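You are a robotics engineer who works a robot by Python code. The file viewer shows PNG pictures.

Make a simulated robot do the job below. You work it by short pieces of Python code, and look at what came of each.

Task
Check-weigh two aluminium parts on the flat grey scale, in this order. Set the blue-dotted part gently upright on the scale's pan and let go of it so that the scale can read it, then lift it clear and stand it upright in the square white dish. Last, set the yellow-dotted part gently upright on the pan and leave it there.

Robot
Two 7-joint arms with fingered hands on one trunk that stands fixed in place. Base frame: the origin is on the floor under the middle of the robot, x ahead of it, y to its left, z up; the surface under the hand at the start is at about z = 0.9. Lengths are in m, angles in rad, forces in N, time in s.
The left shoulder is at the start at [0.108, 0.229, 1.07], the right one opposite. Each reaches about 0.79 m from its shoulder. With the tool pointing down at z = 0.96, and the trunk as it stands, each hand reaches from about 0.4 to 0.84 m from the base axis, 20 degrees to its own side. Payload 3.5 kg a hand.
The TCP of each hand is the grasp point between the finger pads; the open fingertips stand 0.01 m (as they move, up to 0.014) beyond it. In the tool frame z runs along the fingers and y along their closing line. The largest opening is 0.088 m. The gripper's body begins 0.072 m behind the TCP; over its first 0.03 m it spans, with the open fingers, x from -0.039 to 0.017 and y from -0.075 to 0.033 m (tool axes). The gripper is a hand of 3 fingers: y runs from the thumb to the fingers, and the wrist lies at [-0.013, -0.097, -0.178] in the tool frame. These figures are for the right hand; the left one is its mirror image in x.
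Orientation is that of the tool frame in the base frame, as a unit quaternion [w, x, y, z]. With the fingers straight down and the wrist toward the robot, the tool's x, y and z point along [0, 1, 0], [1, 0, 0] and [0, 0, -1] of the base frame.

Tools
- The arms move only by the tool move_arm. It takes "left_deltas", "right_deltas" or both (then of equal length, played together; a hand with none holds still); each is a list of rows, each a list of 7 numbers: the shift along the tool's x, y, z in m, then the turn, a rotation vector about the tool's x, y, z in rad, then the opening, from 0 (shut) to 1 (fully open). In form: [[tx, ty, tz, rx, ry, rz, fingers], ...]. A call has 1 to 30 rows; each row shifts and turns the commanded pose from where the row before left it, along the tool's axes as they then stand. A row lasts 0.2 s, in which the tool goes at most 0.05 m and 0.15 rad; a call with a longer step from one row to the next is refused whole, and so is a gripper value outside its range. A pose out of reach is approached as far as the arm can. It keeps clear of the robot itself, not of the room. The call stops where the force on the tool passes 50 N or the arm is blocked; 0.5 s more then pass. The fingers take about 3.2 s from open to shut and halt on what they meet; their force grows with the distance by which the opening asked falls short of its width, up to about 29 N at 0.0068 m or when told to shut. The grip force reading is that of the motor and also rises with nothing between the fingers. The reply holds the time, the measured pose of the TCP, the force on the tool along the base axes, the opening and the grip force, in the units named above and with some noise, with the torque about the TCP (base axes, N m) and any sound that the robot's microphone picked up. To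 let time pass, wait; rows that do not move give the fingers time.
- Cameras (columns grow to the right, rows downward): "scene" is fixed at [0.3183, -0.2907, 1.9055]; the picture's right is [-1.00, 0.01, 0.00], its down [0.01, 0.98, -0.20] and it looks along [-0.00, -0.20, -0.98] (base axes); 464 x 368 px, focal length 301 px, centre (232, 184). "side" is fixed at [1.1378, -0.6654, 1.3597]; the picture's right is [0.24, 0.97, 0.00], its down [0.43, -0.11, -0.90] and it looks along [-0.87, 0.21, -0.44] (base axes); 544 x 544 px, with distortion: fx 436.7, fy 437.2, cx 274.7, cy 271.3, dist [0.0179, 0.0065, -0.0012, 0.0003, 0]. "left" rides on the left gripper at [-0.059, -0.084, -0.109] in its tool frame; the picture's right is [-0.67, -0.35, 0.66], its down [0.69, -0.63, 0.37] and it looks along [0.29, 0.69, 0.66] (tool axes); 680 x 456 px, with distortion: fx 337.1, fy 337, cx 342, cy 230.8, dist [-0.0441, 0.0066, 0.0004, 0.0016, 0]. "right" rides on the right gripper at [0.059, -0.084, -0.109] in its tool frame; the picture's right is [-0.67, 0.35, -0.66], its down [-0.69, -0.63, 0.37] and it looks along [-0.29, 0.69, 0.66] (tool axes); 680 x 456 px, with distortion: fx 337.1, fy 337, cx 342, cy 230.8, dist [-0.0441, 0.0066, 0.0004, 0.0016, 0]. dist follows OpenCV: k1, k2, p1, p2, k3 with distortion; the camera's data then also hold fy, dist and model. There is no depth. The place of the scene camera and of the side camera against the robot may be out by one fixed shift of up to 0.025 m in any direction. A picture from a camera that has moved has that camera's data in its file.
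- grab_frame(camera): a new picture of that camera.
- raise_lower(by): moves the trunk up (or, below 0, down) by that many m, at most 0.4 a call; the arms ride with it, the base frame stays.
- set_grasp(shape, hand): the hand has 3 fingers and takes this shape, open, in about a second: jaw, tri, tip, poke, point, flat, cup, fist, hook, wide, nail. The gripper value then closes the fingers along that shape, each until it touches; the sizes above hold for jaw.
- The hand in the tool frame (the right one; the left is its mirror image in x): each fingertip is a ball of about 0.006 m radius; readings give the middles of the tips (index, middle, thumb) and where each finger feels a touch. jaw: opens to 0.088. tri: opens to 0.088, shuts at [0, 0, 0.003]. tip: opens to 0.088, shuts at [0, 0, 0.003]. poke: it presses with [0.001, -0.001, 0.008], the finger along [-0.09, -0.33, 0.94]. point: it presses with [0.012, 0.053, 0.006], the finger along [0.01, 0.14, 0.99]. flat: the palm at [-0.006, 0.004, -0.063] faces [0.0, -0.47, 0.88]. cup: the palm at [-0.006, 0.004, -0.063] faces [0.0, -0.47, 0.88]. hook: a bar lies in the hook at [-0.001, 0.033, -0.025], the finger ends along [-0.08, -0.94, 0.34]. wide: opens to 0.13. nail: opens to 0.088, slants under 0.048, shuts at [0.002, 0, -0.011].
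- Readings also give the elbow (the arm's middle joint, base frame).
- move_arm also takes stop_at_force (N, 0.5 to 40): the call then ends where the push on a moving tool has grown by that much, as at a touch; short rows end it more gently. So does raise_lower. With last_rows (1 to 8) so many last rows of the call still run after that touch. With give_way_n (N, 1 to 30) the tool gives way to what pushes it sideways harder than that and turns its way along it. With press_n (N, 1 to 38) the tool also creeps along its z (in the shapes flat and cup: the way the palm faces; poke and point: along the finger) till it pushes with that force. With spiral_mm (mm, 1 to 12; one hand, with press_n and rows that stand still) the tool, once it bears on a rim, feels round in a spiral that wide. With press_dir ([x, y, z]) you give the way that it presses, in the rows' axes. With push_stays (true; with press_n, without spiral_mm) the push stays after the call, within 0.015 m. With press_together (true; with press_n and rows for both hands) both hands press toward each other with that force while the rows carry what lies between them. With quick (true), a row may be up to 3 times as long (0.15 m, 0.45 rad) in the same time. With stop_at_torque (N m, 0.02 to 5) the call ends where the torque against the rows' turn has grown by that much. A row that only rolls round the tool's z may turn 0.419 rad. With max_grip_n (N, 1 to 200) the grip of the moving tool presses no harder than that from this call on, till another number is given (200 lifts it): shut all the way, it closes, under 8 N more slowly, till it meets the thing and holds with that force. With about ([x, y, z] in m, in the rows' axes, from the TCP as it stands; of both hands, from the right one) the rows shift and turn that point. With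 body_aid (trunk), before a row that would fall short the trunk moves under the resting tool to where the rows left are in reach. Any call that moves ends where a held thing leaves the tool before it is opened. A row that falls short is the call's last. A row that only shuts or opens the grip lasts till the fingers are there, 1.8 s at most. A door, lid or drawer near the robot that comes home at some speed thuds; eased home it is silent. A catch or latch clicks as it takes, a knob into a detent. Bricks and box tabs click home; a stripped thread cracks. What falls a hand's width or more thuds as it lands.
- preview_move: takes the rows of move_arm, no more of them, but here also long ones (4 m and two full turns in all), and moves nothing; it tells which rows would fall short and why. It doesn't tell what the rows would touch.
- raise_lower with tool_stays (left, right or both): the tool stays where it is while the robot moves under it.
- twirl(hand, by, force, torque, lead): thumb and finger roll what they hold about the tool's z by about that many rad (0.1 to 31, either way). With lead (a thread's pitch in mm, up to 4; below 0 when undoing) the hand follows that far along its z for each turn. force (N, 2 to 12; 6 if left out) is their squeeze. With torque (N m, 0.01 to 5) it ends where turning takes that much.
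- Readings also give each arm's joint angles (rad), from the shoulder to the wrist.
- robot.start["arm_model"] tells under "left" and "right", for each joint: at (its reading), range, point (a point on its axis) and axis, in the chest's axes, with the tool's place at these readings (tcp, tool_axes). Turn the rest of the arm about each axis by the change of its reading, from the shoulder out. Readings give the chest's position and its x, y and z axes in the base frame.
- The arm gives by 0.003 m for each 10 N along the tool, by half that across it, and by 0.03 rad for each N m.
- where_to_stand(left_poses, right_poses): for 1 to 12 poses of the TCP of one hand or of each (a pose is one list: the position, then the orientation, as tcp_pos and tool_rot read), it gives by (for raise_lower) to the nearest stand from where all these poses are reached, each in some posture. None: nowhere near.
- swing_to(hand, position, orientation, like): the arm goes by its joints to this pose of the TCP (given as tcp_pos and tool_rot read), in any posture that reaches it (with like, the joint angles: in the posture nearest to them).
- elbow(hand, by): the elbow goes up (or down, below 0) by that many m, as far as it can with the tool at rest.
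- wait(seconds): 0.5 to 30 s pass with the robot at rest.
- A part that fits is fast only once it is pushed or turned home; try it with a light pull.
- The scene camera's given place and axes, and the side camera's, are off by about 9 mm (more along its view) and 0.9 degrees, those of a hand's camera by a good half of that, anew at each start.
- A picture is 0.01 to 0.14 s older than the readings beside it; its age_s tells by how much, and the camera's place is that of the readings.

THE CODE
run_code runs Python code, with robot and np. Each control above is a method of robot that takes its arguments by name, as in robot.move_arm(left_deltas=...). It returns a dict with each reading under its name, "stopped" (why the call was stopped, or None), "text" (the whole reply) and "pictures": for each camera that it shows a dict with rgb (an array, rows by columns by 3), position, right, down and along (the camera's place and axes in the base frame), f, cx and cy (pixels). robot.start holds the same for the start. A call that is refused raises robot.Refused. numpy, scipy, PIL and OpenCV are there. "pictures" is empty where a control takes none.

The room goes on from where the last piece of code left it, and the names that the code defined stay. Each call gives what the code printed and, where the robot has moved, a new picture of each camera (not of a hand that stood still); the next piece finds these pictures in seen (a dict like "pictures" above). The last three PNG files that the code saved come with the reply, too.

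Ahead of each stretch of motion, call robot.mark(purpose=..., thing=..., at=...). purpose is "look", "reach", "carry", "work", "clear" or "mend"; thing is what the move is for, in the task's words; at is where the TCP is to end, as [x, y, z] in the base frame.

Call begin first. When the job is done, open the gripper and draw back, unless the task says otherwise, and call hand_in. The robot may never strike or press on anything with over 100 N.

Request:
begin()

```text
The code runs in /workdir/runs/start0.
clock: 0.0
left_tcp_pos: [0.4586, -0.0864, 1.162]
left_tool_rot: [0.0, 0.707, 0.707, -0.001]
left_contact_force: [0.0, 0.7, -0.6]
left_wrist_torque: [0.03, 0.0, 0.01]
left_gripper_width: 0.0876
left_grasp_force: 0.1
left_shape: jaw
left_fingertips: [[-0.0051, 0.0482, 0.0029], [0.0099, 0.0497, 0.0032], [-0.0004, -0.0498, 0.001]]
left_joint angles: [2.704, 0.597, -1.508, 1.452, -1.929, 1.869, -2.318]
left_elbow: [0.3018, 0.2095, 1.3021]
right_tcp_pos: [0.3154, -0.4722, 1.1801]
right_tool_rot: [-0.001, 0.707, 0.707, 0.0]
right_contact_force: [0.1, -0.3, -0.2]
right_wrist_torque: [0.01, 0.02, 0.02]
right_gripper_width: 0.0878
right_grasp_force: 0.2
right_shape: jaw
right_fingertips: [[0.0053, 0.0491, 0.0016], [-0.0093, 0.0504, 0.0026], [0.0001, -0.05, 0.0005]]
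right_joint angles: [-0.628, 1.667, 1.937, 1.747, 2.806, -2.492, 1.271]
right_elbow: [0.0707, -0.5334, 1.116]
trunk travel left (down, up): [-0.132, 0.323]
chest position: [0.0546, -0.0024, 1.0463]
chest axes: [[0.9621, 0.0004, -0.2728], [0.0002, 1.0, 0.002], [0.2728, -0.002, 0.9621]]
at 0 s; pictures: scene, right, left, side
```

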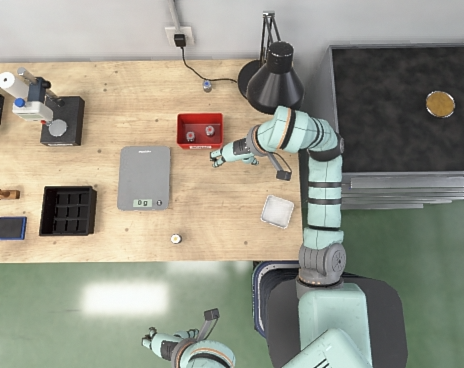

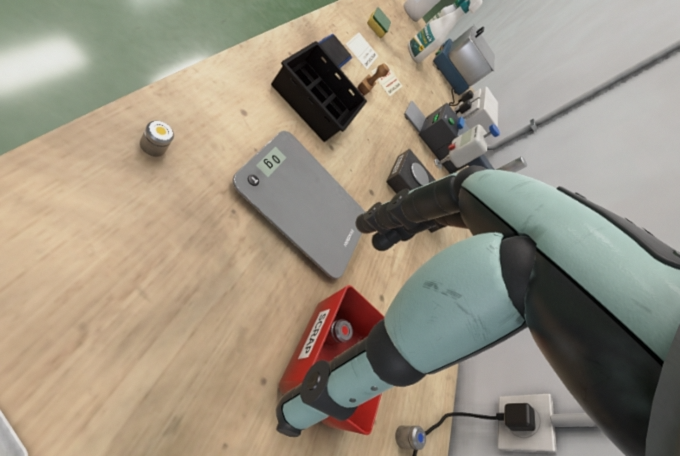

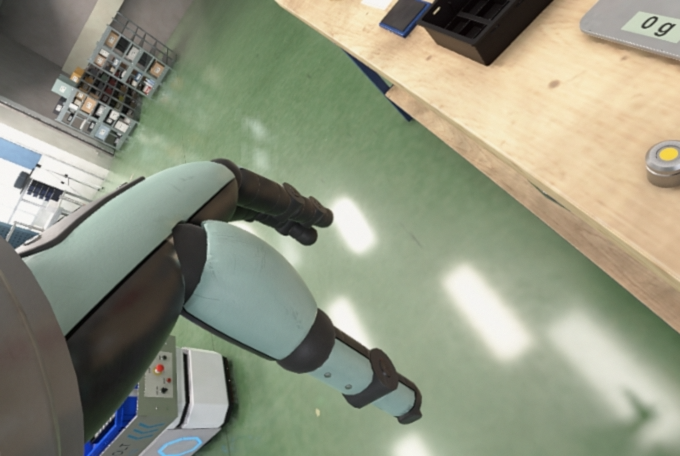

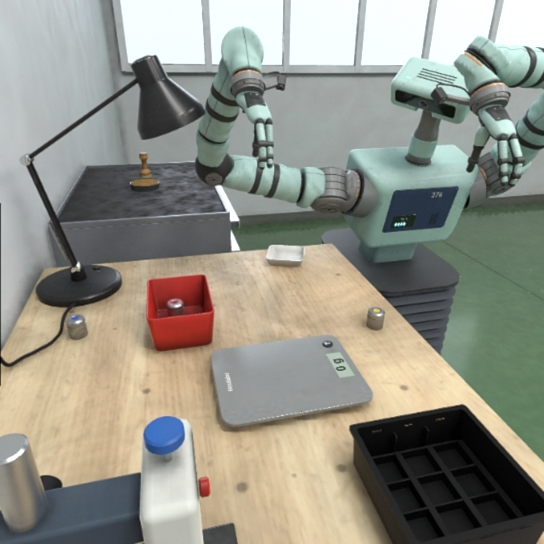

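```python
import cv2, os
from PIL import Image
print(os.getcwd())
S=robot.start
print(S.keys())
P=S['pictures']
for k,v in P.items():
    print(k,{a:(b if a!='rgb' else b.shape) for a,b in v.items()})
print(S['arm_model'])
def up(p,name,box=None,s=3):
    im=p['rgb']
    if box: im=im[box[1]:box[3],box[0]:box[2]]
    Image.fromarray(cv2.resize(np.ascontiguousarray(im).astype(np.uint8),None,fx=s,fy=s,interpolation=cv2.INTER_CUBIC)).save(name)
up(P['scene'],'a.png',(100,40,320,270),5)
up(P['side'],'b.png',(30,220,430,440),3)
up(P['right'],'c.png',None,2)
```

```text
/workdir/runs/start0
dict_keys(['stopped', 'text', 'clock', 'left_tcp_pos', 'left_tool_rot', 'left_contact_force', 'left_wrist_torque', 'left_gripper_width', 'left_grasp_force', 'left_shape', 'left_fingertips', 'left_joint angles', 'left_elbow', 'right_tcp_pos', 'right_tool_rot', 'right_contact_force', 'right_wrist_torque', 'right_gripper_width', 'right_grasp_force', 'right_shape', 'right_fingertips', 'right_joint angles', 'right_elbow', 'trunk travel left (down, up)', 'chest position', 'chest axes', 'pictures', 'arm_model'])
scene {'position': array([ 0.3183, -0.2907,  1.9055]), 'right': array([-0.9999,  0.0121,  0.    ]), 'down': array([ 0.0119,  0.9798, -0.1997]), 'along': array([-0.0024, -0.1997, -0.9799]), 'f': 300.8, 'cx': 232.0, 'cy': 184.0, 'age_s': 0.093, 'rgb': (368, 464, 3)}
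right {'position': array([ 0.2324, -0.414 ,  1.2905]), 'right': array([ 0.3493, -0.6698,  0.6552]), 'down': array([-0.6283, -0.6863, -0.3667]), 'along': array([ 0.6952, -0.2836, -0.6605]), 'f': 337.1, 'cx': 342.0, 'cy': 230.8, 'fy': 337.0, 'dist': array([-0.0441,  0.0066,  0.0004,  0.0016,  0.    ]), 'model': 'radial', 'age_s': 0.037, 'rgb': (456, 680, 3)}
left {'position': array([ 0.3745, -0.1464,  1.2729]), 'right': array([-0.3499, -0.668 , -0.6568]), 'down': array([-0.6294,  0.6869, -0.3632]), 'along': array([ 0.6938,  0.2863, -0.6608]), 'f': 337.1, 'cx': 342.0, 'cy': 230.8, 'fy': 337.0, 'dist': array([-0.0441,  0.0066,  0.0004,  0.0016,  0.    ]), 'model': 'radial', 'age_s': 0.019, 'rgb': (456, 680, 3)}
side {'position': array([ 1.1378, -0.6654,  1.3597]), 'right': array([0.2393, 0.9709, 0.    ]), 'down': array([ 0.427 , -0.1053, -0.8981]), 'along': array([-0.872 ,  0.2149, -0.4398]), 'f': 436.7, 'cx': 274.7, 'cy': 271.3, 'fy': 437.2, 'dist': array([ 0.0179,  0.0065, -0.0012,  0.0003,  0.    ]), 'model': 'radial', 'age_s': 0.089, 'rgb': (544, 544, 3)}
{'left': {'at': [2.70386, 0.59655, -1.50796, 1.45281, -1.92876, 1.86977, -2.31745], 'range': [[-1.15192, 2.96706], [-0.40143, 2.56563], [-2.56563, 2.56563], [0.03491, 2.51327], [-2.86234, 2.86234], [-2.86234, 2.86234], [-3.00197, 3.00197]], 'point': [[0.0368, 0.1751, 0.0002], [0.0452, 0.2313, 0.0364], [0.0816, 0.2336, 0.1191], [0.1684, 0.2099, 0.3119], [0.19, 0.1237, 0.3478], [0.212, -0.0684, 0.3683], [0.2559, -0.0685, 0.3351]], 'axis': [[0.0003, -0.9559, -0.2937], [-0.907, -0.124, 0.4025], [-0.4027, -0.0247, -0.915], [0.9129, 0.0615, -0.4034], [-0.1131, 0.988, -0.1054], [-0.0155, 0.5906, 0.8068], [-0.798, 0.0026, 0.6027]], 'slides': [False, False, False, False, False, False, False], 'tcp': [0.354, -0.0816, 0.2239], 'tool_axes':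 [[0.001, 1.0, -0.003], [0.9616, -0.0001, 0.2745], [0.2745, -0.0031, -0.9616]]}, 'right': {'at': [-0.62919, 1.66714, 1.93697, 1.74638, 2.80631, -2.4932, 1.26973], 'range': [[-1.15192, 2.96706], [-0.40143, 2.56563], [-2.56563, 2.56563], [0.03491, 2.51327], [-2.86234, 2.86234], [-2.86234, 2.86234], [-3.00197, 3.00197]], 'point': [[0.0366, -0.1709, 0.0009], [0.0249, -0.2372, 0.0046], [0.014, -0.326, 0.0168], [-0.0041, -0.5304, 0.0731], [0.0178, -0.533, 0.1664], [0.0689, -0.48, 0.3463], [0.1128, -0.4802, 0.3133]], 'axis': [[-0.0014, -0.9548, 0.2974], [-0.8101, 0.1754, 0.5595], [-0.1199, -0.9836, 0.1348], [-0.9618, 0.1487, 0.2296], [0.2631, 0.2724, 0.9255], [0.8967, -0.2562, 0.3609], [0.7989, -0.0035, -0.6015]], 'slides': [False, False, False, False, False, False, False], 'tcp': [0.2111, -0.4681, 0.2021], 'tool_axes': [[0.0011, 1.0, -0.0043], [0.9612, 0.0001, 0.276], [0.276, -0.0045, -0.9611]]}}
at 0 s; pictures: a.png, b.png, c.png
```

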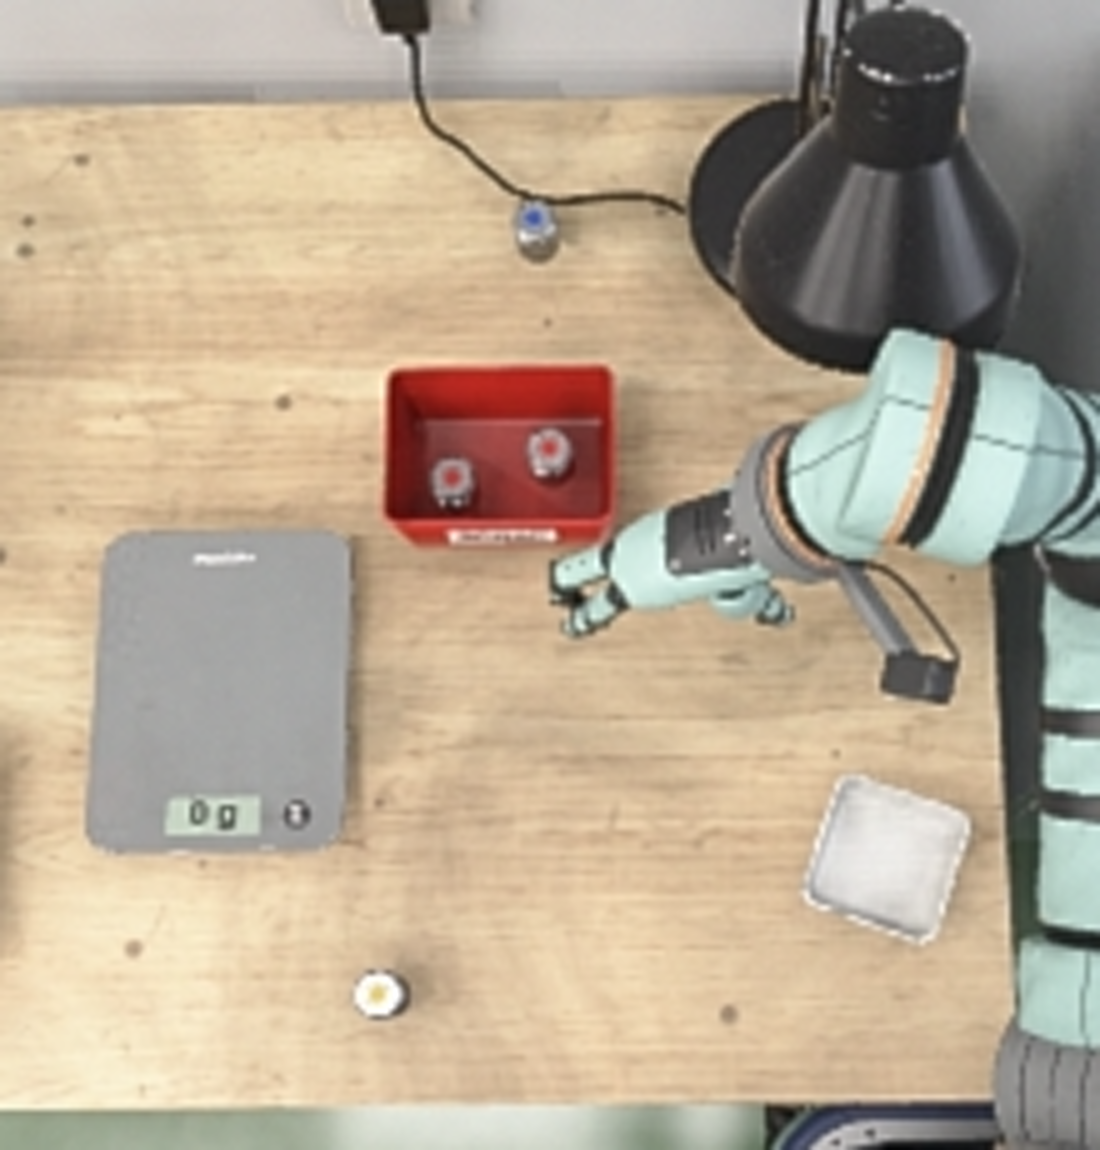

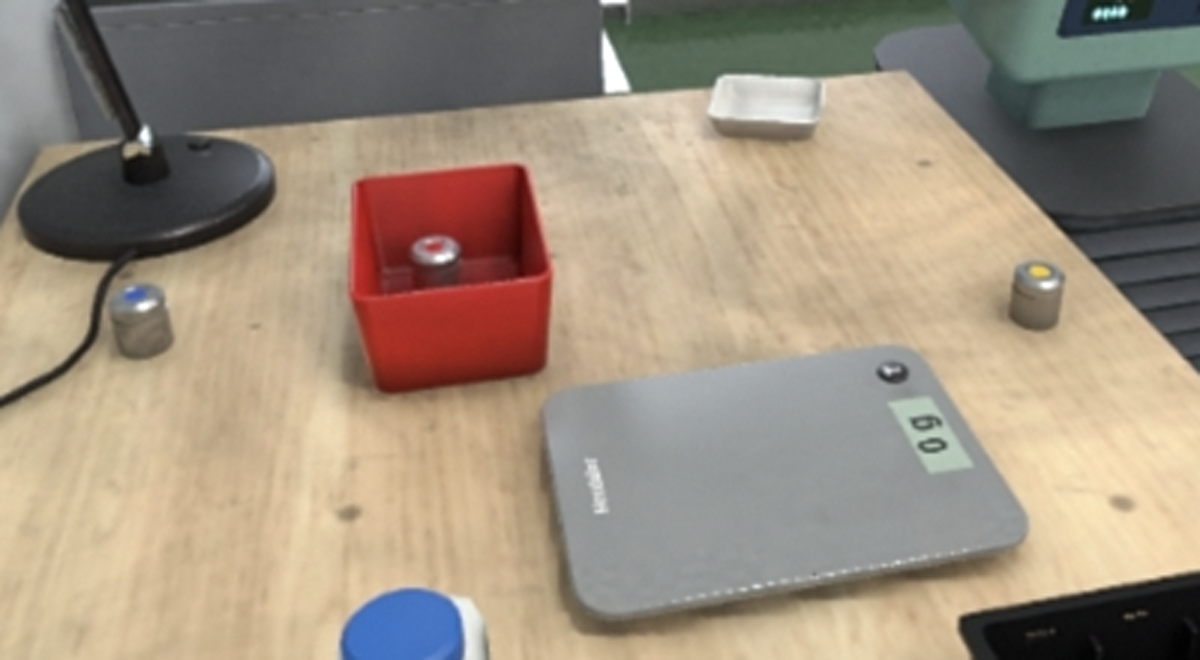

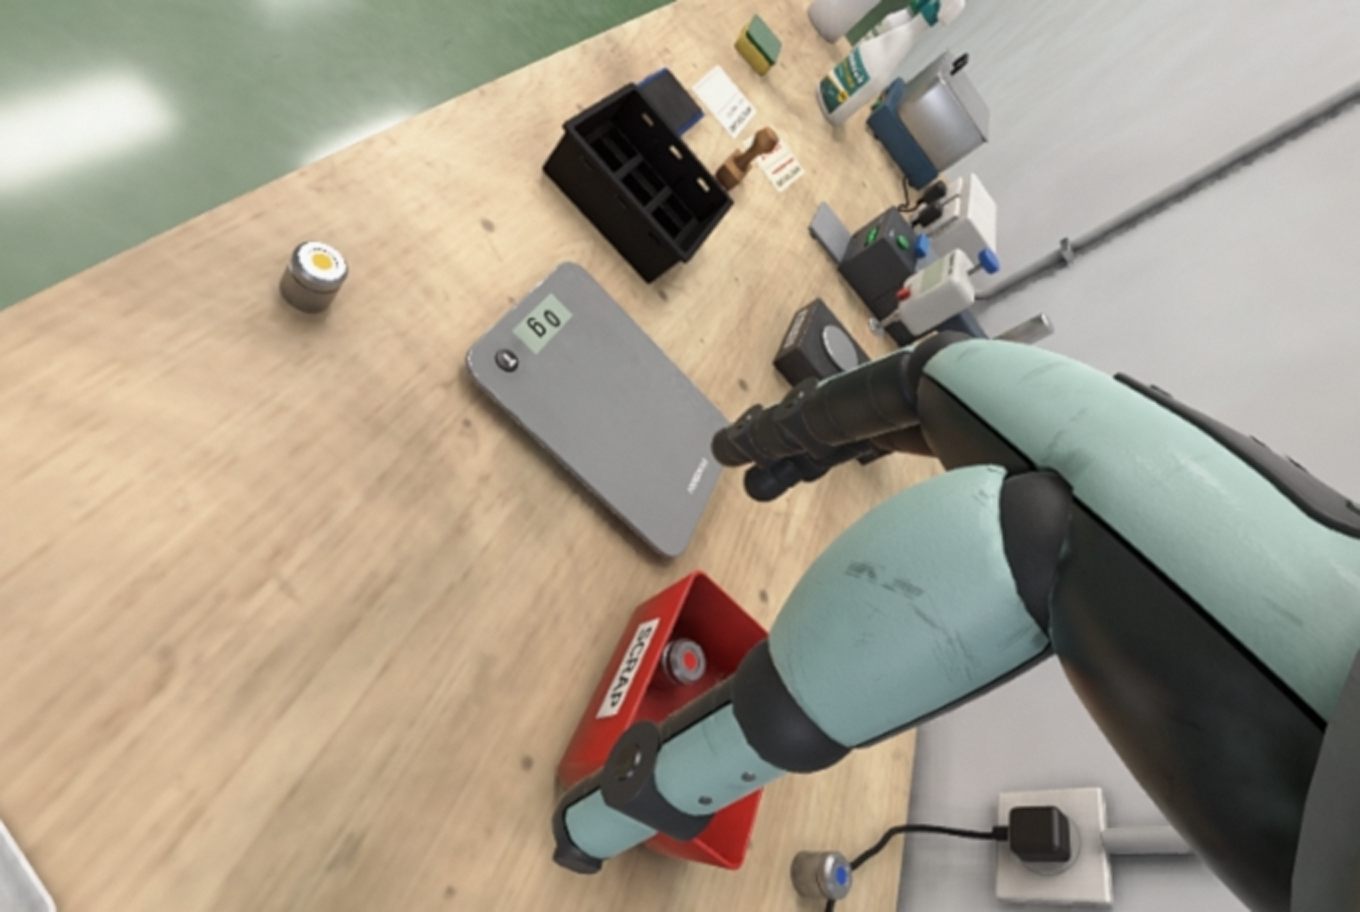

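```python
from scipy.spatial.transform import Rotation as Rot
np.set_printoptions(precision=4,suppress=True)
def ray(p,u,v):
    K=np.array([[p['f'],0,p['cx']],[0,p.get('fy',p['f']),p['cy']],[0,0,1.]])
    d=np.array(p.get('dist',np.zeros(5)),float)
    x,y=cv2.undistortPoints(np.array([[[u,v]]],float),K,d)[0,0]
    r=np.array(p['right'])*x+np.array(p['down'])*y+np.array(p['along'])
    return np.array(p['position'],float),r/np.linalg.norm(r)
def proj(p,X):
    X=np.atleast_2d(np.array(X,float))-p['position']
    C=np.stack([X@p['right'],X@p['down'],X@p['along']],1)
    K=np.array([[p['f'],0,p['cx']],[0,p.get('fy',p['f']),p['cy']],[0,0,1.]])
    d=np.array(p.get('dist',np.zeros(5)),float)
    return cv2.projectPoints(C,np.zeros(3),np.zeros(3),K,d)[0][:,0]
def onz(p,u,v,z):
    o,r=ray(p,u,v); return o+r*(z-o[2])/r[2]
def tri(obs):
    A=np.zeros((3,3));b=np.zeros(3);R=[]
    for p,u,v in obs:
        o,r=ray(p,u,v);M=np.eye(3)-np.outer(r,r);A+=M;b+=M@o;R.append((o,M))
    X=np.linalg.solve(A,b)
    return X,np.array([np.linalg.norm(M@(X-o)) for o,M in R])
def dot(p,u,v,col,w=8):
    u=int(u);v=int(v)
    im=p['rgb'].astype(float); u0=max(u-w,0);v0=max(v-w,0)
    s=im[v0:v+w+1,u0:u+w+1]
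    if col=='b': m=s[...,2]-np.maximum(s[...,0],s[...,1])
    elif col=='y': m=np.minimum(s[...,0],s[...,1])-s[...,2]
    else: m=s[...,0]-np.maximum(s[...,2],s[...,1])
    m=np.clip(m-0.6*m.max(),0,None)
    yy,xx=np.mgrid[:m.shape[0],:m.shape[1]]
    return (p,u0+(m*xx).sum()/m.sum(),v0+(m*yy).sum()/m.sum())
ob=[dot(P['scene'],206,83,'b',3),dot(P['side'],74,318,'b',4),dot(P['right'],420,438,'b')]
oy=[dot(P['scene'],175,238,'y',2),dot(P['side'],376,310,'y',3),dot(P['right'],161,130,'y',6),dot(P['left'],669,154,'y',10)]
for o in (ob,oy):
    print([x[1:] for x in o]); print(tri(o))
    for z in (0.92,0.93,0.94): print(z,[onz(*x,z)[:2] for x in o])
sc,sd,rt,lf=P['scene'],P['side'],P['right'],P['left']
A=lambda x,y:(sc,100+x/5-.4,40+y/5-.4)
B=lambda x,y:(sd,30+x/3-.33,220+y/3-.33)
C=lambda x,y:(rt,x/2-.25,y/2-.25)
print('tare',tri([A(297,814),B(892,371),C(507,360)]))
print('display',tri([A(212,815),B(930,435),C(542,324)]))
print('logo',tri([A(225,559),B(596,486),C(697,476)]))
print('knot',tri([A(133,948),B(1122,502),C(488,225),(lf,554,84)]))
print('knot2',tri([A(283,402),B(348,513),C(764,596)]))
print('knot3',tri([A(728,1014),B(925,162)]))
print('bin c1',tri([A(388,520),B(549,273),C(697,574)]))
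print('bin c2',tri([A(390,370),B(357,300)]))
print('bin c3',tri([A(613,368),B(355,183),C(740,866)]))
print('bin c4',tri([A(615,520),B(526,166)]))
print('dish',tri([A(852,775),B(710,117)]),tri([A(802,900),B(818,123)]),tri([A(928,944),B(826,80)]),tri([A(975,815),B(720,73)]))
print('lamp top',tri([(sc,281,49),(sd,145,60)]))
print('lamp rim centre',tri([(sc,275.5,90),(sd,171,124)]))
```

```text
[(np.float64(206.268018018018), np.float64(83.18018018018017)), (np.float64(74.62759170653908), np.float64(317.9043062200957)), (np.float64(420.0574297188755), np.float64(437.3875502008032))]
(array([ 0.4105, -0.8464,  0.9384]), array([0.0095, 0.0071, 0.0147]))
0.92 [array([ 0.4037, -0.8619]), array([ 0.3693, -0.8621]), array([ 0.4267, -0.8518])]
0.93 [array([ 0.4029, -0.8561]), array([ 0.3868, -0.8576]), array([ 0.4214, -0.84  ])]
0.94 [array([ 0.402 , -0.8503]), array([ 0.4043, -0.8532]), array([ 0.4162, -0.8282])]
[(np.float64(175.0), np.float64(238.35424354243543)), (np.float64(375.9929428369795), np.float64(310.01411432604095)), (np.float64(160.61591962905717), np.float64(130.26816074188562)), (np.float64(668.311284400886), np.float64(153.61677337136268))]
(array([ 0.503 , -0.306 ,  0.9345]), array([0.0093, 0.0074, 0.0064, 0.0115]))
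0.92 [array([ 0.5018, -0.3149]), array([ 0.4784, -0.3009]), array([ 0.5156, -0.2947]), array([ 0.5156, -0.303 ])]
0.93 [array([ 0.5   , -0.3147]), array([ 0.4934, -0.3092]), array([ 0.508 , -0.2979]), array([ 0.5116, -0.2986])]
0.94 [array([ 0.4981, -0.3144]), array([ 0.5084, -0.3175]), array([ 0.5003, -0.3011]), array([ 0.5076, -0.2941])]
tare (array([ 0.5592, -0.4258,  0.922 ]), array([0.0066, 0.0052, 0.0114]))
display (array([ 0.6151, -0.4252,  0.9187]), array([0.0074, 0.0044, 0.0114]))
logo (array([ 0.6174, -0.6025,  0.9198]), array([0.0076, 0.0066, 0.0138]))
knot (array([ 0.6713, -0.3368,  0.9   ]), array([0.0109, 0.007 , 0.0079, 0.0108]))
knot2 (array([ 0.5892, -0.7247,  0.9023]), array([0.0089, 0.0076, 0.0154]))
knot3 (array([ 0.2751, -0.2991,  0.9004]), array([0.0004, 0.0004]))
bin c1 (array([ 0.4964, -0.6102,  0.9732]), array([0.0076, 0.0054, 0.0127]))
bin c2 (array([ 0.4941, -0.7213,  0.9718]), array([0.0008, 0.0008]))
bin c3 (array([ 0.3552, -0.7178,  0.9713]), array([0.0103, 0.006 , 0.0143]))
bin c4 (array([ 0.3454, -0.6151,  0.9692]), array([0.0014, 0.0014]))
dish (array([ 0.1903, -0.4536,  0.9188]), array([0.0007, 0.0007])) (array([ 0.2259, -0.372 ,  0.9201]), array([0.0002, 0.0002])) (array([ 0.1457, -0.3414,  0.9218]), array([0.001, 0.001])) (array([ 0.1105, -0.4259,  0.9224]), array([0.0001, 0.0001]))
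lamp top (array([ 0.2127, -0.6838,  1.3533]), array([0.0018, 0.0018]))
lamp rim centre (array([ 0.2099, -0.651 ,  1.2417]), array([0.0039, 0.0039]))
at 0 s; pictures: none, as the robot has not moved
```

```python
def Rq(q): return Rot.from_quat([q[1],q[2],q[3],q[0]]).as_matrix()
def qR(R):
    q=Rot.from_matrix(R).as_quat(); return [float(q[3]),float(q[0]),float(q[1]),float(q[2])]
def tips(r,h): return np.array(r[h+'_tcp_pos'])+np.array(r[h+'_fingertips'])@Rq(r[h+'_tool_rot']).T
def crop(p,box,s,pts=None,grid=10):
    im=p['rgb'][box[1]:box[3],box[0]:box[2]]
    im=cv2.resize(np.ascontiguousarray(im).astype(np.uint8),None,fx=s,fy=s,interpolation=cv2.INTER_CUBIC)
    if pts is not None:
        for u,v in pts:
            cv2.circle(im,(int(round((u-box[0]+.5)*s)),int(round((v-box[1]+.5)*s))),2,(255,0,255),-1)
    return im
def hcat(L):
    H=max(i.shape[0] for i in L)
    return np.hstack([np.pad(i,((0,H-i.shape[0]),(0,0),(0,0))) for i in L])
TR,TL=tips(S,'right'),tips(S,'left')
for c in (sc,sd): print(proj(c,TR),proj(c,TL))
print(proj(rt,TR),proj(lf,TL))
Image.fromarray(hcat([crop(sc,(200,130,270,180),10,proj(sc,TR)),crop(sc,(135,315,205,365),10,proj(sc,TL))])).save('a.png')
Image.fromarray(hcat([crop(sd,(230,120,300,180),10,proj(sd,TR)),crop(sd,(460,140,530,200),10,proj(sd,TL))])).save('b.png')
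Image.fromarray(hcat([crop(rt,(260,190,420,456),4,proj(rt,TR)),crop(lf,(280,190,440,456),4,proj(lf,TL))])).save('c.png')
```

```text
[[212.5542 173.1778]
 [212.065  167.5963]
 [252.3997 170.5546]] [[151.0295 334.7789]
 [150.1383 341.8227]
 [193.5454 336.6954]]
[[278.9208 167.7671]
 [271.2934 168.9357]
 [264.2407 156.379 ]] [[509.2761 184.6215]
 [517.3478 184.4314]
 [475.5209 170.5687]]
[[357.1918 220.3652]
 [374.0033 237.9857]
 [276.7089 407.2848]] [[326.9219 223.0484]
 [308.8939 240.2301]
 [404.9637 404.8384]]
at 0 s; pictures: a.png, b.png, c.png
```

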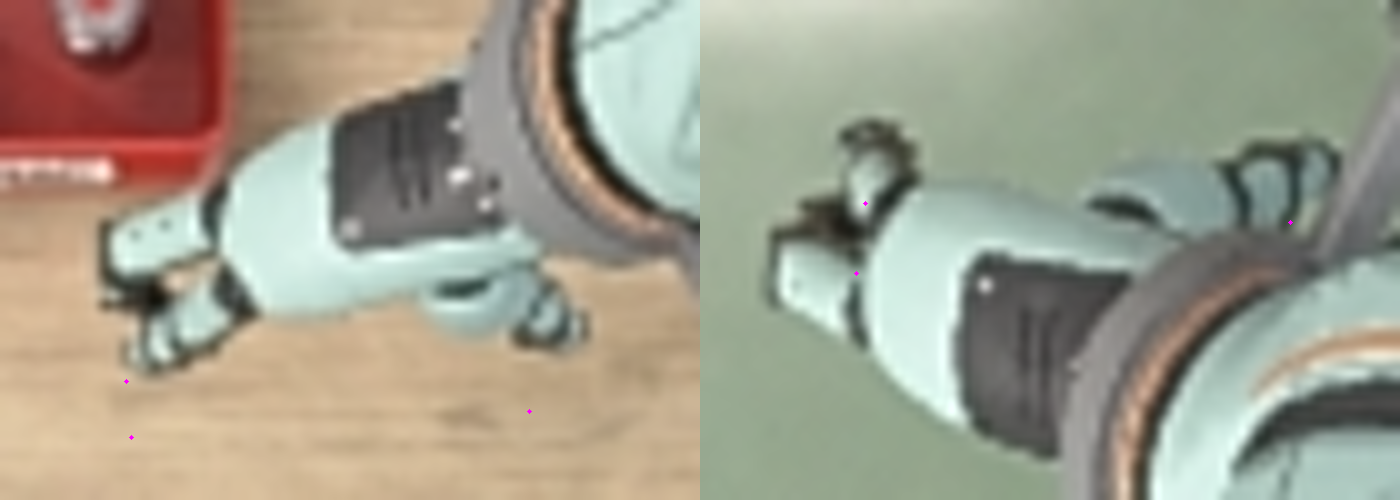

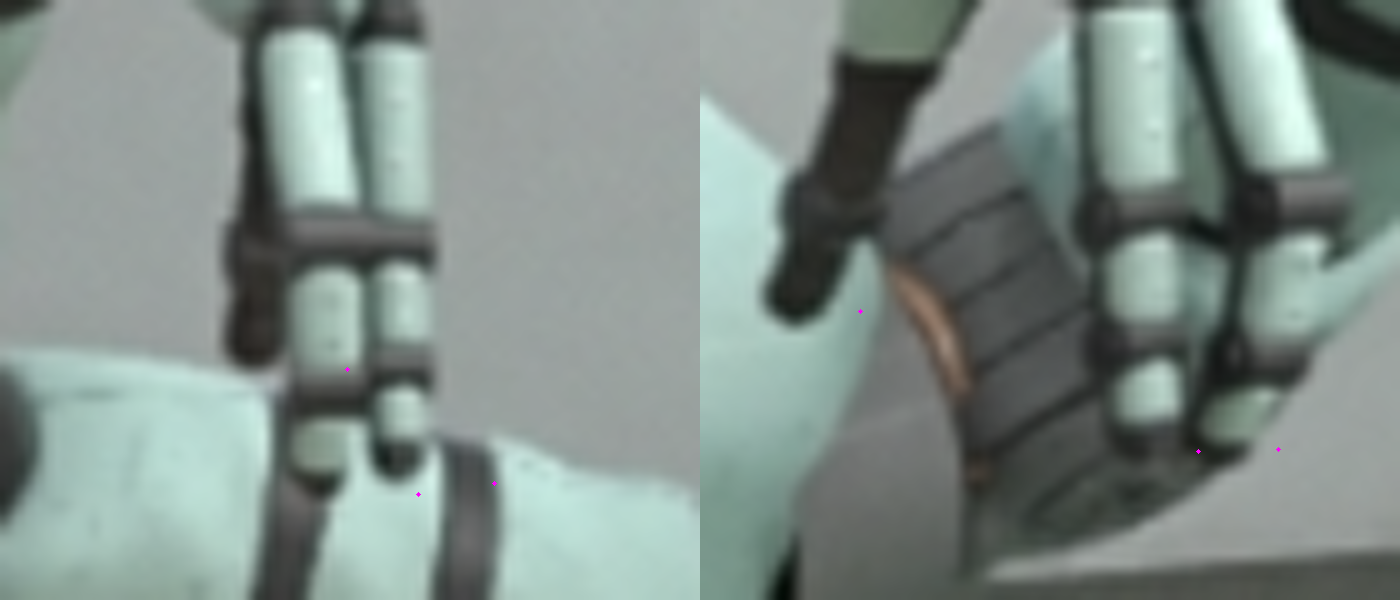

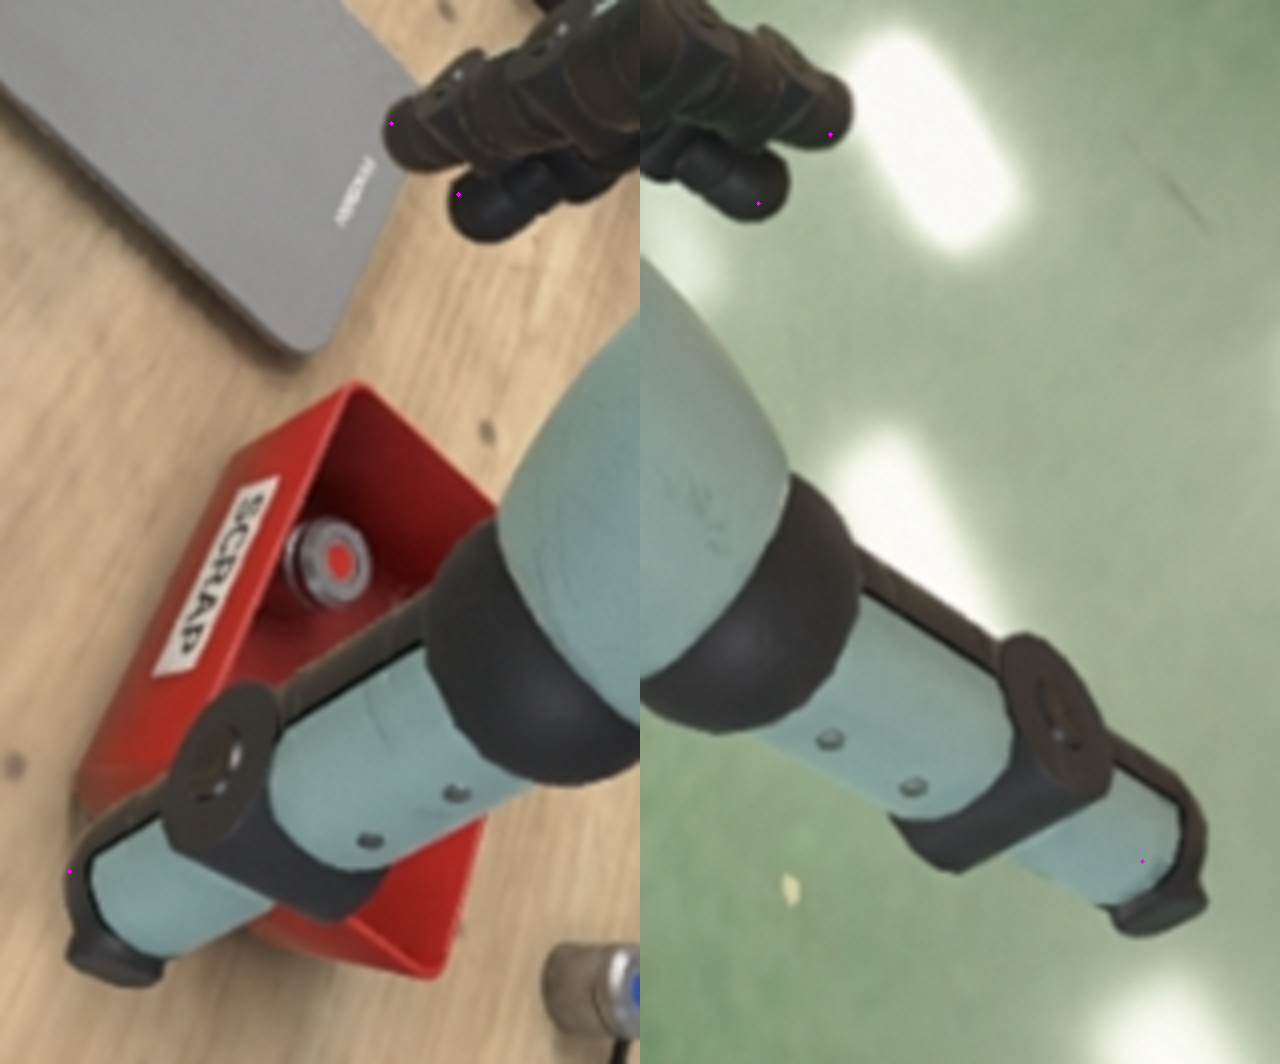

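```python
from scipy.optimize import least_squares
for n in P: P[n]['name']=n
CAMS=['scene','side','right','left']
CAL={n:np.zeros(6) for n in CAMS}
def corr(p,c=None):
    c=CAL[p['name']] if c is None else c
    M=np.stack([p['right'],p['down'],p['along']],1)
    q=dict(p); q['position']=p['position']+M@c[:3]
    M2=M@Rot.from_rotvec(c[3:]).as_matrix()
    q['right'],q['down'],q['along']=M2.T
    return q
KNOWN=[(rt,364,223.3,TR[0],1),(rt,381.3,240.8,TR[1],1),(rt,291.5,410.8,TR[2],3),
(lf,324,217,TL[0],1),(lf,307.5,235.3,TL[1],1),(lf,406,399,TL[2],3),
(sd,269.3,164.7,TR[0],.7),(sd,261.3,166.1,TR[1],.7),(sd,254.8,153.5,TR[2],.7),
(sd,503.8,182.5,TL[0],.7),(sd,511.7,183,TL[1],.7),(sd,469,169.2,TL[2],.7),
(sc,215,164.7,TR[0],1),(sc,214.3,159.3,TR[1],1),(sc,255,162.3,TR[2],1),(sc,151.7,328.8,TL[0],1),(sc,196,331,TL[2],1)]
PTS={'blue':ob,'yellow':oy,'tare':[A(297,814),B(892,371),C(507,360)],'disp':[A(212,815),B(930,435),C(542,324)],
'logo':[A(225,559),B(596,486),C(697,476)],'k1':[A(133,948),B(1122,502),C(488,225),(lf,554,84)],
'k2':[A(283,402),B(348,513),C(764,596)],'k3':[A(728,1014),B(925,162)],
'binc1':[A(388,520),B(549,273),C(697,574)],'binc3':[A(613,368),B(355,183),C(740,866)],
'red1':[A(452,477),C(690,661)],'red2':[A(549,447),B(435,246)]}
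def BA():
    names=list(PTS)
    x0=np.concatenate([CAL[n] for n in CAMS]+[tri([(corr(p),u,v) for p,u,v in PTS[n]])[0] for n in names]+[[0.9]])
    def res(x):
        cal={n:x[6*i:6*i+6] for i,n in enumerate(CAMS)}; X=x[24:-1].reshape(-1,3); r=[]
        cache={}
        def cc(p):
            if id(p) not in cache: cache[id(p)]=corr(p,cal[p['name']])
            return cache[id(p)]
        for n in CAMS:
            fx=n in('scene','side')
            r+=list(cal[n][:3]/(0.015 if fx else 0.003))+list(cal[n][3:]/(0.01 if fx else 0.006))
        for p,u,v,Y,s in KNOWN: r+=list((proj(cc(p),Y)[0]-[u,v])/s)
        for n,Y in zip(names,X):
            for p,u,v in PTS[n]: r+=list((proj(cc(p),Y)[0]-[u,v])/(1.2 if n.startswith('bin') else 0.5))
            if n[0]=='k': r.append((Y[2]-x[-1])/0.0005)
        return np.array(r)
    s=least_squares(res,x0,x_scale=0.01)
    for i,n in enumerate(CAMS): CAL[n]=s.x[6*i:6*i+6]; print(n,CAL[n])
    sdv=np.sqrt(np.diag(np.linalg.inv(s.jac.T@s.jac)))
    W={n:s.x[24+3*i:27+3*i] for i,n in enumerate(names)}
    for i,n in enumerate(names): print(n,W[n],sdv[24+3*i:27+3*i])
    print('table',s.x[-1],'rms',np.sqrt(np.mean(s.fun**2)),np.abs(s.fun).max())
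    return W
W=BA()
def T3(obs): return tri([(corr(p),u,v) for p,u,v in obs])
def Z(o,z): return onz(corr(o[0]),o[1],o[2],z)
print('dish',[T3(o)[0] for o in ([A(852,775),B(710,117)],[A(802,900),B(818,123)],[A(928,944),B(826,80)],[A(975,815),B(720,73)])])
print('lamp top',T3([(sc,281,49),(sd,145,60)]),T3([(sc,275.5,90),(sd,171,124)]))
print('scale corners',[Z(A(*c),W['logo'][2]) for c in ((103,532),(352,532),(345,852),(84,852))])
Image.fromarray(hcat([crop(sd,(60,305,95,345),14),crop(sd,(358,298,393,338),14),crop(rt,(135,113,180,162),12)])).save('a.png')
Image.fromarray(hcat([crop(sd,(10,40,230,320),3),crop(sc,(225,0,325,130),6)])).save('b.png')
```

```text
scene [-0.0015  0.019   0.0127 -0.0003 -0.0074 -0.004 ]
side [ 0.0173  0.0048  0.0167  0.0035  0.0026 -0.0065]
right [-0.0046 -0.0027 -0.0015 -0.0055  0.0041  0.0077]
left [-0.0006  0.0026 -0.0008 -0.0008  0.0098 -0.0001]
blue [ 0.4121 -0.8261  0.9376] [0.0018 0.0016 0.0014]
yellow [ 0.5045 -0.2968  0.935 ] [0.001  0.0009 0.0011]
tare [ 0.563  -0.4127  0.9208] [0.0013 0.0009 0.0012]
disp [ 0.6179 -0.4121  0.9178] [0.0013 0.001  0.0012]
logo [ 0.6191 -0.5874  0.9193] [0.0016 0.0011 0.0013]
k1 [ 0.6708 -0.3281  0.9016] [0.0013 0.0011 0.0012]
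k2 [ 0.59   -0.7074  0.9018] [0.0018 0.0013 0.0013]
k3 [ 0.2835 -0.2832  0.9018] [0.002  0.0014 0.0013]
binc1 [ 0.4983 -0.5947  0.9713] [0.002  0.0016 0.0019]
binc3 [ 0.3597 -0.6997  0.971 ] [0.0018 0.0019 0.0021]
red1 [ 0.4637 -0.6357  0.9404] [0.0025 0.0024 0.0037]
red2 [ 0.3993 -0.655   0.941 ] [0.0021 0.0013 0.0017]
table 0.901752070917283 rms 0.5025656935255405 1.629270815992885
dish [array([ 0.2014, -0.4353,  0.9197]), array([ 0.2358, -0.3551,  0.9214]), array([ 0.1571, -0.3253,  0.9233]), array([ 0.1231, -0.4083,  0.9235])]
lamp top (array([ 0.2212, -0.6638,  1.3431]), array([0.0015, 0.0015])) (array([ 0.2192, -0.6308,  1.2339]), array([0.0035, 0.0035]))
scale corners [array([ 0.7026, -0.6064,  0.9193]), array([ 0.5338, -0.6049,  0.9193]), array([ 0.5309, -0.3878,  0.9193]), array([ 0.7003, -0.3891,  0.9193])]
at 0 s; pictures: a.png, b.png
```

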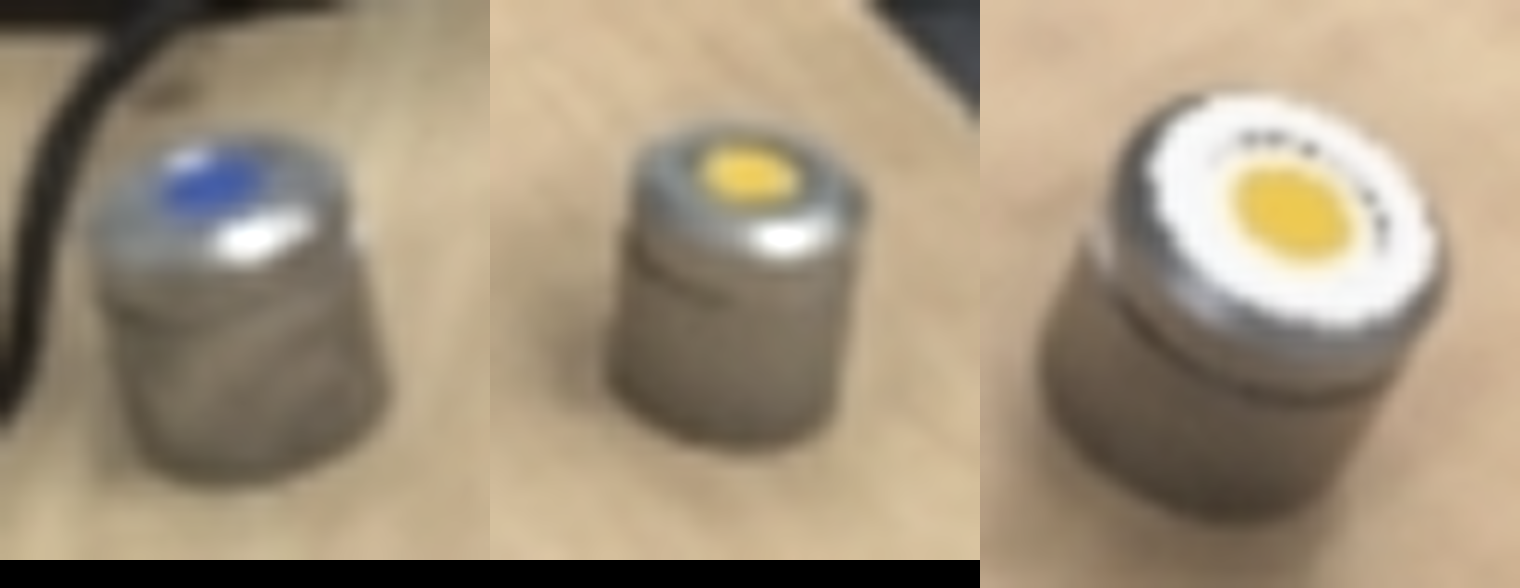

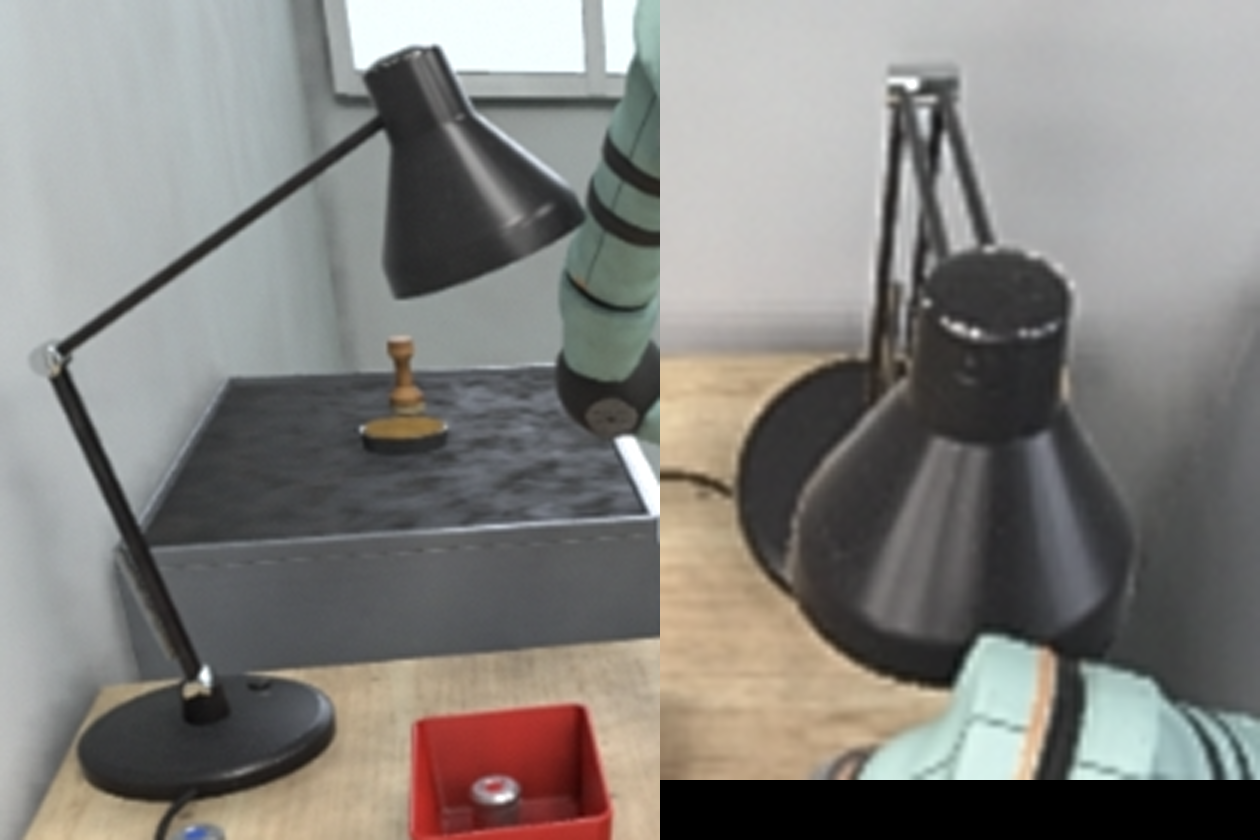

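```python
def Rdown(psi):
    c,s=np.cos(psi),np.sin(psi)
    return np.array([[-s,c,0],[c,s,0],[0,0,-1.]]).T
AM=S['arm_model']['right']
def FK(q,r=S,dz=0):
    Cp=np.array(r['chest position'])+[0,0,dz];Ca=np.array(r['chest axes']).T
    R=np.eye(3);t=np.zeros(3);pts=[];ax=[]
    for i in range(7):
        p=np.array(AM['point'][i]);a=np.array(AM['axis'][i]);a/=np.linalg.norm(a)
        pts.append(R@p+t);ax.append(R@a)
        Ri=Rot.from_rotvec(a*(q[i]-AM['at'][i])).as_matrix()
        t=R@(p-Ri@p)+t;R=R@Ri
    tcp=R@np.array(AM['tcp'])+t;Rt=R@np.array(AM['tool_axes']).T
    return Cp+Ca@tcp,Ca@Rt,Cp+np.array(pts)@Ca.T,np.array(ax)@Ca.T
print(FK(S['right_joint angles']))
def rows_from(p0,R0,poses):
    rows=[];p=np.array(p0,float);R=R0
    for p1,R1,g in poses:
        rows.append([float(x) for x in list(R.T@(np.array(p1)-p))+list(Rot.from_matrix(R.T@R1).as_rotvec())+[g]])
        p=np.array(p1,float);R=R1
    return rows
p0=np.array(S['right_tcp_pos']);R0=Rq(S['right_tool_rot'])
d=np.radians
way=[([0.42,-0.58,1.10],Rdown(d(-25)),.7),([0.43,-0.75,1.03],Rdown(d(-55)),.7),([0.412,-0.826,0.98],Rdown(d(-60)),.7),([0.412,-0.826,0.923],Rdown(d(-60)),.7),
([0.43,-0.82,1.02],Rdown(d(-60)),.7),([0.617,-0.51,1.0],Rdown(d(-40)),.7),([0.617,-0.51,0.94],Rdown(d(-40)),.7),([0.617,-0.51,1.0],Rdown(d(-40)),.7),([0.179,-0.381,1.0],Rdown(d(-70)),.7),([0.179,-0.381,0.925],Rdown(d(-70)),.7)]
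r=robot.preview_move(right_deltas=rows_from(p0,R0,way)); print(r)
for psi in (20,-20,-65,-110,-155,180):
    print(psi,robot.where_to_stand(right_poses=[[0.179,-0.381,0.925]+qR(Rdown(d(psi)))])['text'])
```

```text
(array([ 0.3127, -0.4705,  1.1824]), array([[ 0.0007,  1.0001,  0.0048],
       [ 1.    , -0.0007, -0.0011],
       [-0.001 ,  0.0048, -1.    ]]), array([[ 0.09  , -0.1733,  1.0368],
       [ 0.0798, -0.2396,  1.0434],
       [ 0.0726, -0.3284,  1.0579],
       [ 0.0705, -0.533 ,  1.1166],
       [ 0.1169, -0.5357,  1.2004],
       [ 0.215 , -0.4829,  1.3598],
       [ 0.2483, -0.483 ,  1.3161]]), array([[ 0.0796, -0.9554,  0.2846],
       [-0.6276,  0.1737,  0.7589],
       [-0.0787, -0.984 ,  0.1602],
       [-0.8633,  0.1476,  0.4826],
       [ 0.5046,  0.2712,  0.8197],
       [ 0.9611, -0.2562,  0.1034],
       [ 0.6057, -0.0012, -0.7957]]))
{'stopped': None, 'text': 'right hand would fall short: row 5, 9, 10 (row 5: joint 1, 5 at its end (1 is at the shoulder); short by 0.051 m and 0.0 rad; the last pose is in reach with the trunk moved by 0.25 m; with body_aid the robot looks for a place from which the rows are in reach)\nright fingertips at the last pose, as now bent (base frame): [[0.201, -0.425, 0.924], [0.188, -0.431, 0.923], [0.162, -0.334, 0.925]]', 'right hand would fall short': 'row 5, 9, 10 (row 5: joint 1, 5 at its end (1 is at the shoulder); short by 0.051 m and 0.0 rad; the last pose is in reach with the trunk moved by 0.25 m; with body_aid the robot looks for a place from which the rows are in reach)', 'right fingertips at the last pose, as now bent (base frame)': [[0.201, -0.425, 0.924], [0.188, -0.431, 0.923], [0.162, -0.334, 0.925]], 'pictures': {}}
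20 by: -0.1
-20 by: 0.3
-65 by: 0.3
-110 by: 0.2
-155 by: 0.1
180 by: 0.0
at 0 s; pictures: scene, side
```

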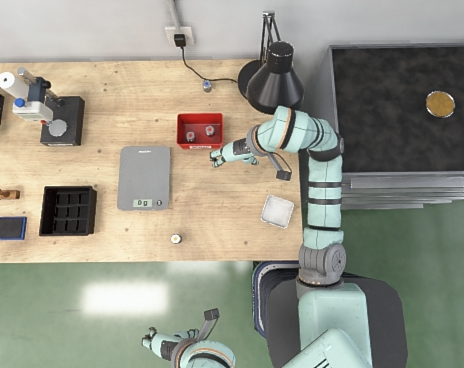

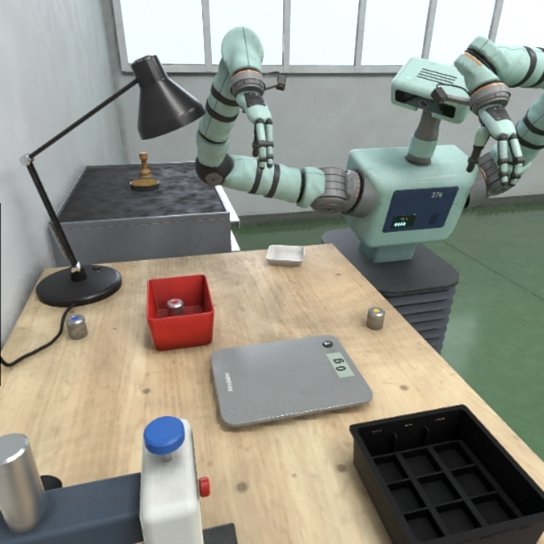

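```python
LIM=np.array(AM['range']);PT=np.array(AM['point']);AX=np.array(AM['axis']);AX/=np.linalg.norm(AX,axis=1)[:,None];AT=np.array(AM['at'])
KS=[np.array([[0,-a[2],a[1]],[a[2],0,-a[0]],[-a[1],a[0],0]]) for a in AX];K2=[k@k for k in KS]
TCP0=np.array(AM['tcp']);u_,_,v_=np.linalg.svd(np.array(AM['tool_axes']).T);TA0=u_@v_
CH=(np.array(S['chest position']),np.array(S['chest axes']).T)
I3=np.eye(3)
def fk(q,ch):
    R=ch[1];t=ch[0];pts=np.zeros((7,3));ax=np.zeros((7,3))
    for i in range(7):
        pts[i]=R@PT[i]+t;ax[i]=R@AX[i];a=q[i]-AT[i]
        R=R@(I3+np.sin(a)*KS[i]+(1-np.cos(a))*K2[i]);t=pts[i]-R@PT[i]
    return R@TCP0+t,R@TA0,pts,ax
def jac(q,ch,p,R):
    t,Rt,pts,ax=fk(q,ch)
    J=np.vstack([np.cross(ax,t-pts).T,0.3*ax.T])
    e=np.concatenate([p-t,0.3*cv2.Rodrigues(R@Rt.T)[0][:,0]])
    return J,e
def ik(q,ch,p,R,n=60):
    q=np.array(q,float)
    for _ in range(n):
        J,e=jac(q,ch,p,R)
        if np.linalg.norm(e)<2e-4: break
        free=np.ones(7,bool)
        for k in range(3):
            Jf=J*free
            dq=Jf.T@np.linalg.solve(Jf@Jf.T+2e-4*np.eye(6),e)
            bad=((q<=LIM[:,0]+1e-6)&(dq<0))|((q>=LIM[:,1]-1e-6)&(dq>0))
            if not bad.any(): break
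            free&=~bad
        dq*=min(1,0.4/(np.abs(dq).max()+1e-9))
        q=np.clip(q+dq,LIM[:,0],LIM[:,1])
    return q,np.linalg.norm(e)
marg=lambda q:np.minimum(q-LIM[:,0],LIM[:,1]-q).min()
rng=np.random.default_rng(0)
import time
t0=time.time()
def sols(p,R,ch,n=25):
    out=[]
    for k in range(n):
        q,e=ik(rng.uniform(LIM[:,0],LIM[:,1]),ch,np.array(p),R,40)
        if e<1e-3: out.append(q)
    return out
TG={'blue':[0.412,-0.826,0.923],'pan':[0.617,-0.51,0.94],'dish':[0.179,-0.381,0.925],'yellow':[0.505,-0.297,0.923]}
for n,psis in (('blue',(-90,-60,-30,0,30)),('pan',(-40,0,30,60)),('dish',(30,70,110,150,180,210)),('yellow',(0,40,80))):
    for psi in psis:
        L=[q for q in sols(TG[n],Rdown(d(psi)),CH) if fk(q,CH)[2][3][2]>1.0]
        for sg in (-1,1):
            M=[q for q in L if np.sign(q[5])==sg]
            if M:
                q=max(M,key=marg);print(n,psi,len(M),q.round(2),round(marg(q),2),fk(q,CH)[2][3].round(2))
print(time.time()-t0)
```

```text
blue -90 6 [ 1.31  1.08  1.31  0.68 -0.49 -1.55  0.74] 0.64 [ 0.3  -0.47  1.02]
blue -90 4 [ 1.98  1.23  2.41  0.66  0.3   0.92 -2.99] 0.01 [ 0.3  -0.46  1.13]
blue -60 10 [ 1.44  1.12  1.63  0.74 -0.5  -1.46 -0.03] 0.7 [ 0.3  -0.47  1.04]
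blue -60 5 [1.46 1.12 1.66 0.74 1.77 1.44 2.26] 0.7 [ 0.3  -0.47  1.05]
pan -40 6 [ 1.8   0.19  1.54  1.44 -0.67 -1.55 -0.07] 0.59 [ 0.42 -0.21  1.04]
pan -40 8 [ 2.02  1.57 -1.84  1.44 -2.14  1.25 -2.4 ] 0.6 [ 0.25 -0.49  1.15]
pan 0 5 [ 1.07  1.47 -0.48  1.28  1.85 -1.39  0.46] 1.01 [ 0.24 -0.51  1.05]
pan 0 9 [ 0.99  1.37 -0.25  1.27 -2.28  1.54  2.73] 0.27 [ 0.25 -0.5   1.02]
pan 30 5 [ 1.18  1.35 -0.42  0.96  2.18 -1.65 -0.19] 0.68 [ 0.27 -0.49  1.04]
pan 30 6 [ 1.19  1.36 -0.47  0.96 -1.91  1.63  1.97] 0.93 [ 0.27 -0.49  1.04]
dish 70 3 [ 1.9   0.62  1.68  2.46 -1.08 -2.72 -2.84] 0.05 [ 0.4  -0.32  1.1 ]
dish 70 2 [ 2.88  0.79  1.78  2.45  0.28  1.5  -0.61] 0.07 [ 0.25 -0.32  1.32]
dish 110 2 [ 1.79  0.37  1.64  2.42 -1.35 -2.53  2.76] 0.1 [ 0.42 -0.26  1.05]
dish 110 3 [ 1.8   0.37  1.64  2.42 -0.2   2.5  -2.35] 0.1 [ 0.42 -0.26  1.05]
dish 150 2 [-0.75  1.39  1.19  2.4  -2.82 -2.64 -0.83] 0.04 [ 0.01 -0.53  1.06]
dish 150 9 [-0.71  1.38  1.17  2.4  -1.91  2.68  0.1 ] 0.12 [ 0.01 -0.53  1.05]
dish 180 1 [-0.9   1.55  1.3   2.49 -2.83 -2.74 -1.14] 0.03 [ 0.04 -0.53  1.1 ]
dish 180 3 [-0.91  1.55  1.31  2.49 -2.06  2.74 -0.37] 0.03 [ 0.04 -0.53  1.1 ]
yellow 0 6 [ 2.37  1.72 -2.1   2.24  1.52 -1.09  1.41] 0.27 [ 0.2  -0.5   1.17]
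yellow 0 4 [ 0.9   1.51 -0.35  2.21 -2.46  1.65 -2.69] 0.3 [ 0.22 -0.52  1.04]
yellow 40 6 [ 2.27  1.77 -2.04  2.04  2.12 -0.82  0.08] 0.47 [ 0.19 -0.51  1.16]
yellow 40 9 [ 2.16 -0.14  1.92  2.05  1.07  2.41  0.16] 0.26 [ 0.38 -0.09  1.1 ]
yellow 80 5 [ 1.58  1.63 -1.26  1.75  2.7  -1.34 -0.67] 0.16 [ 0.24 -0.5   1.11]
yellow 80 7 [ 0.96  1.35 -0.33  1.72 -1.72  1.77  1.77] 0.79 [ 0.25 -0.5   1.01]
2.1557087898254395
at 0 s; pictures: none, as the robot has not moved
```

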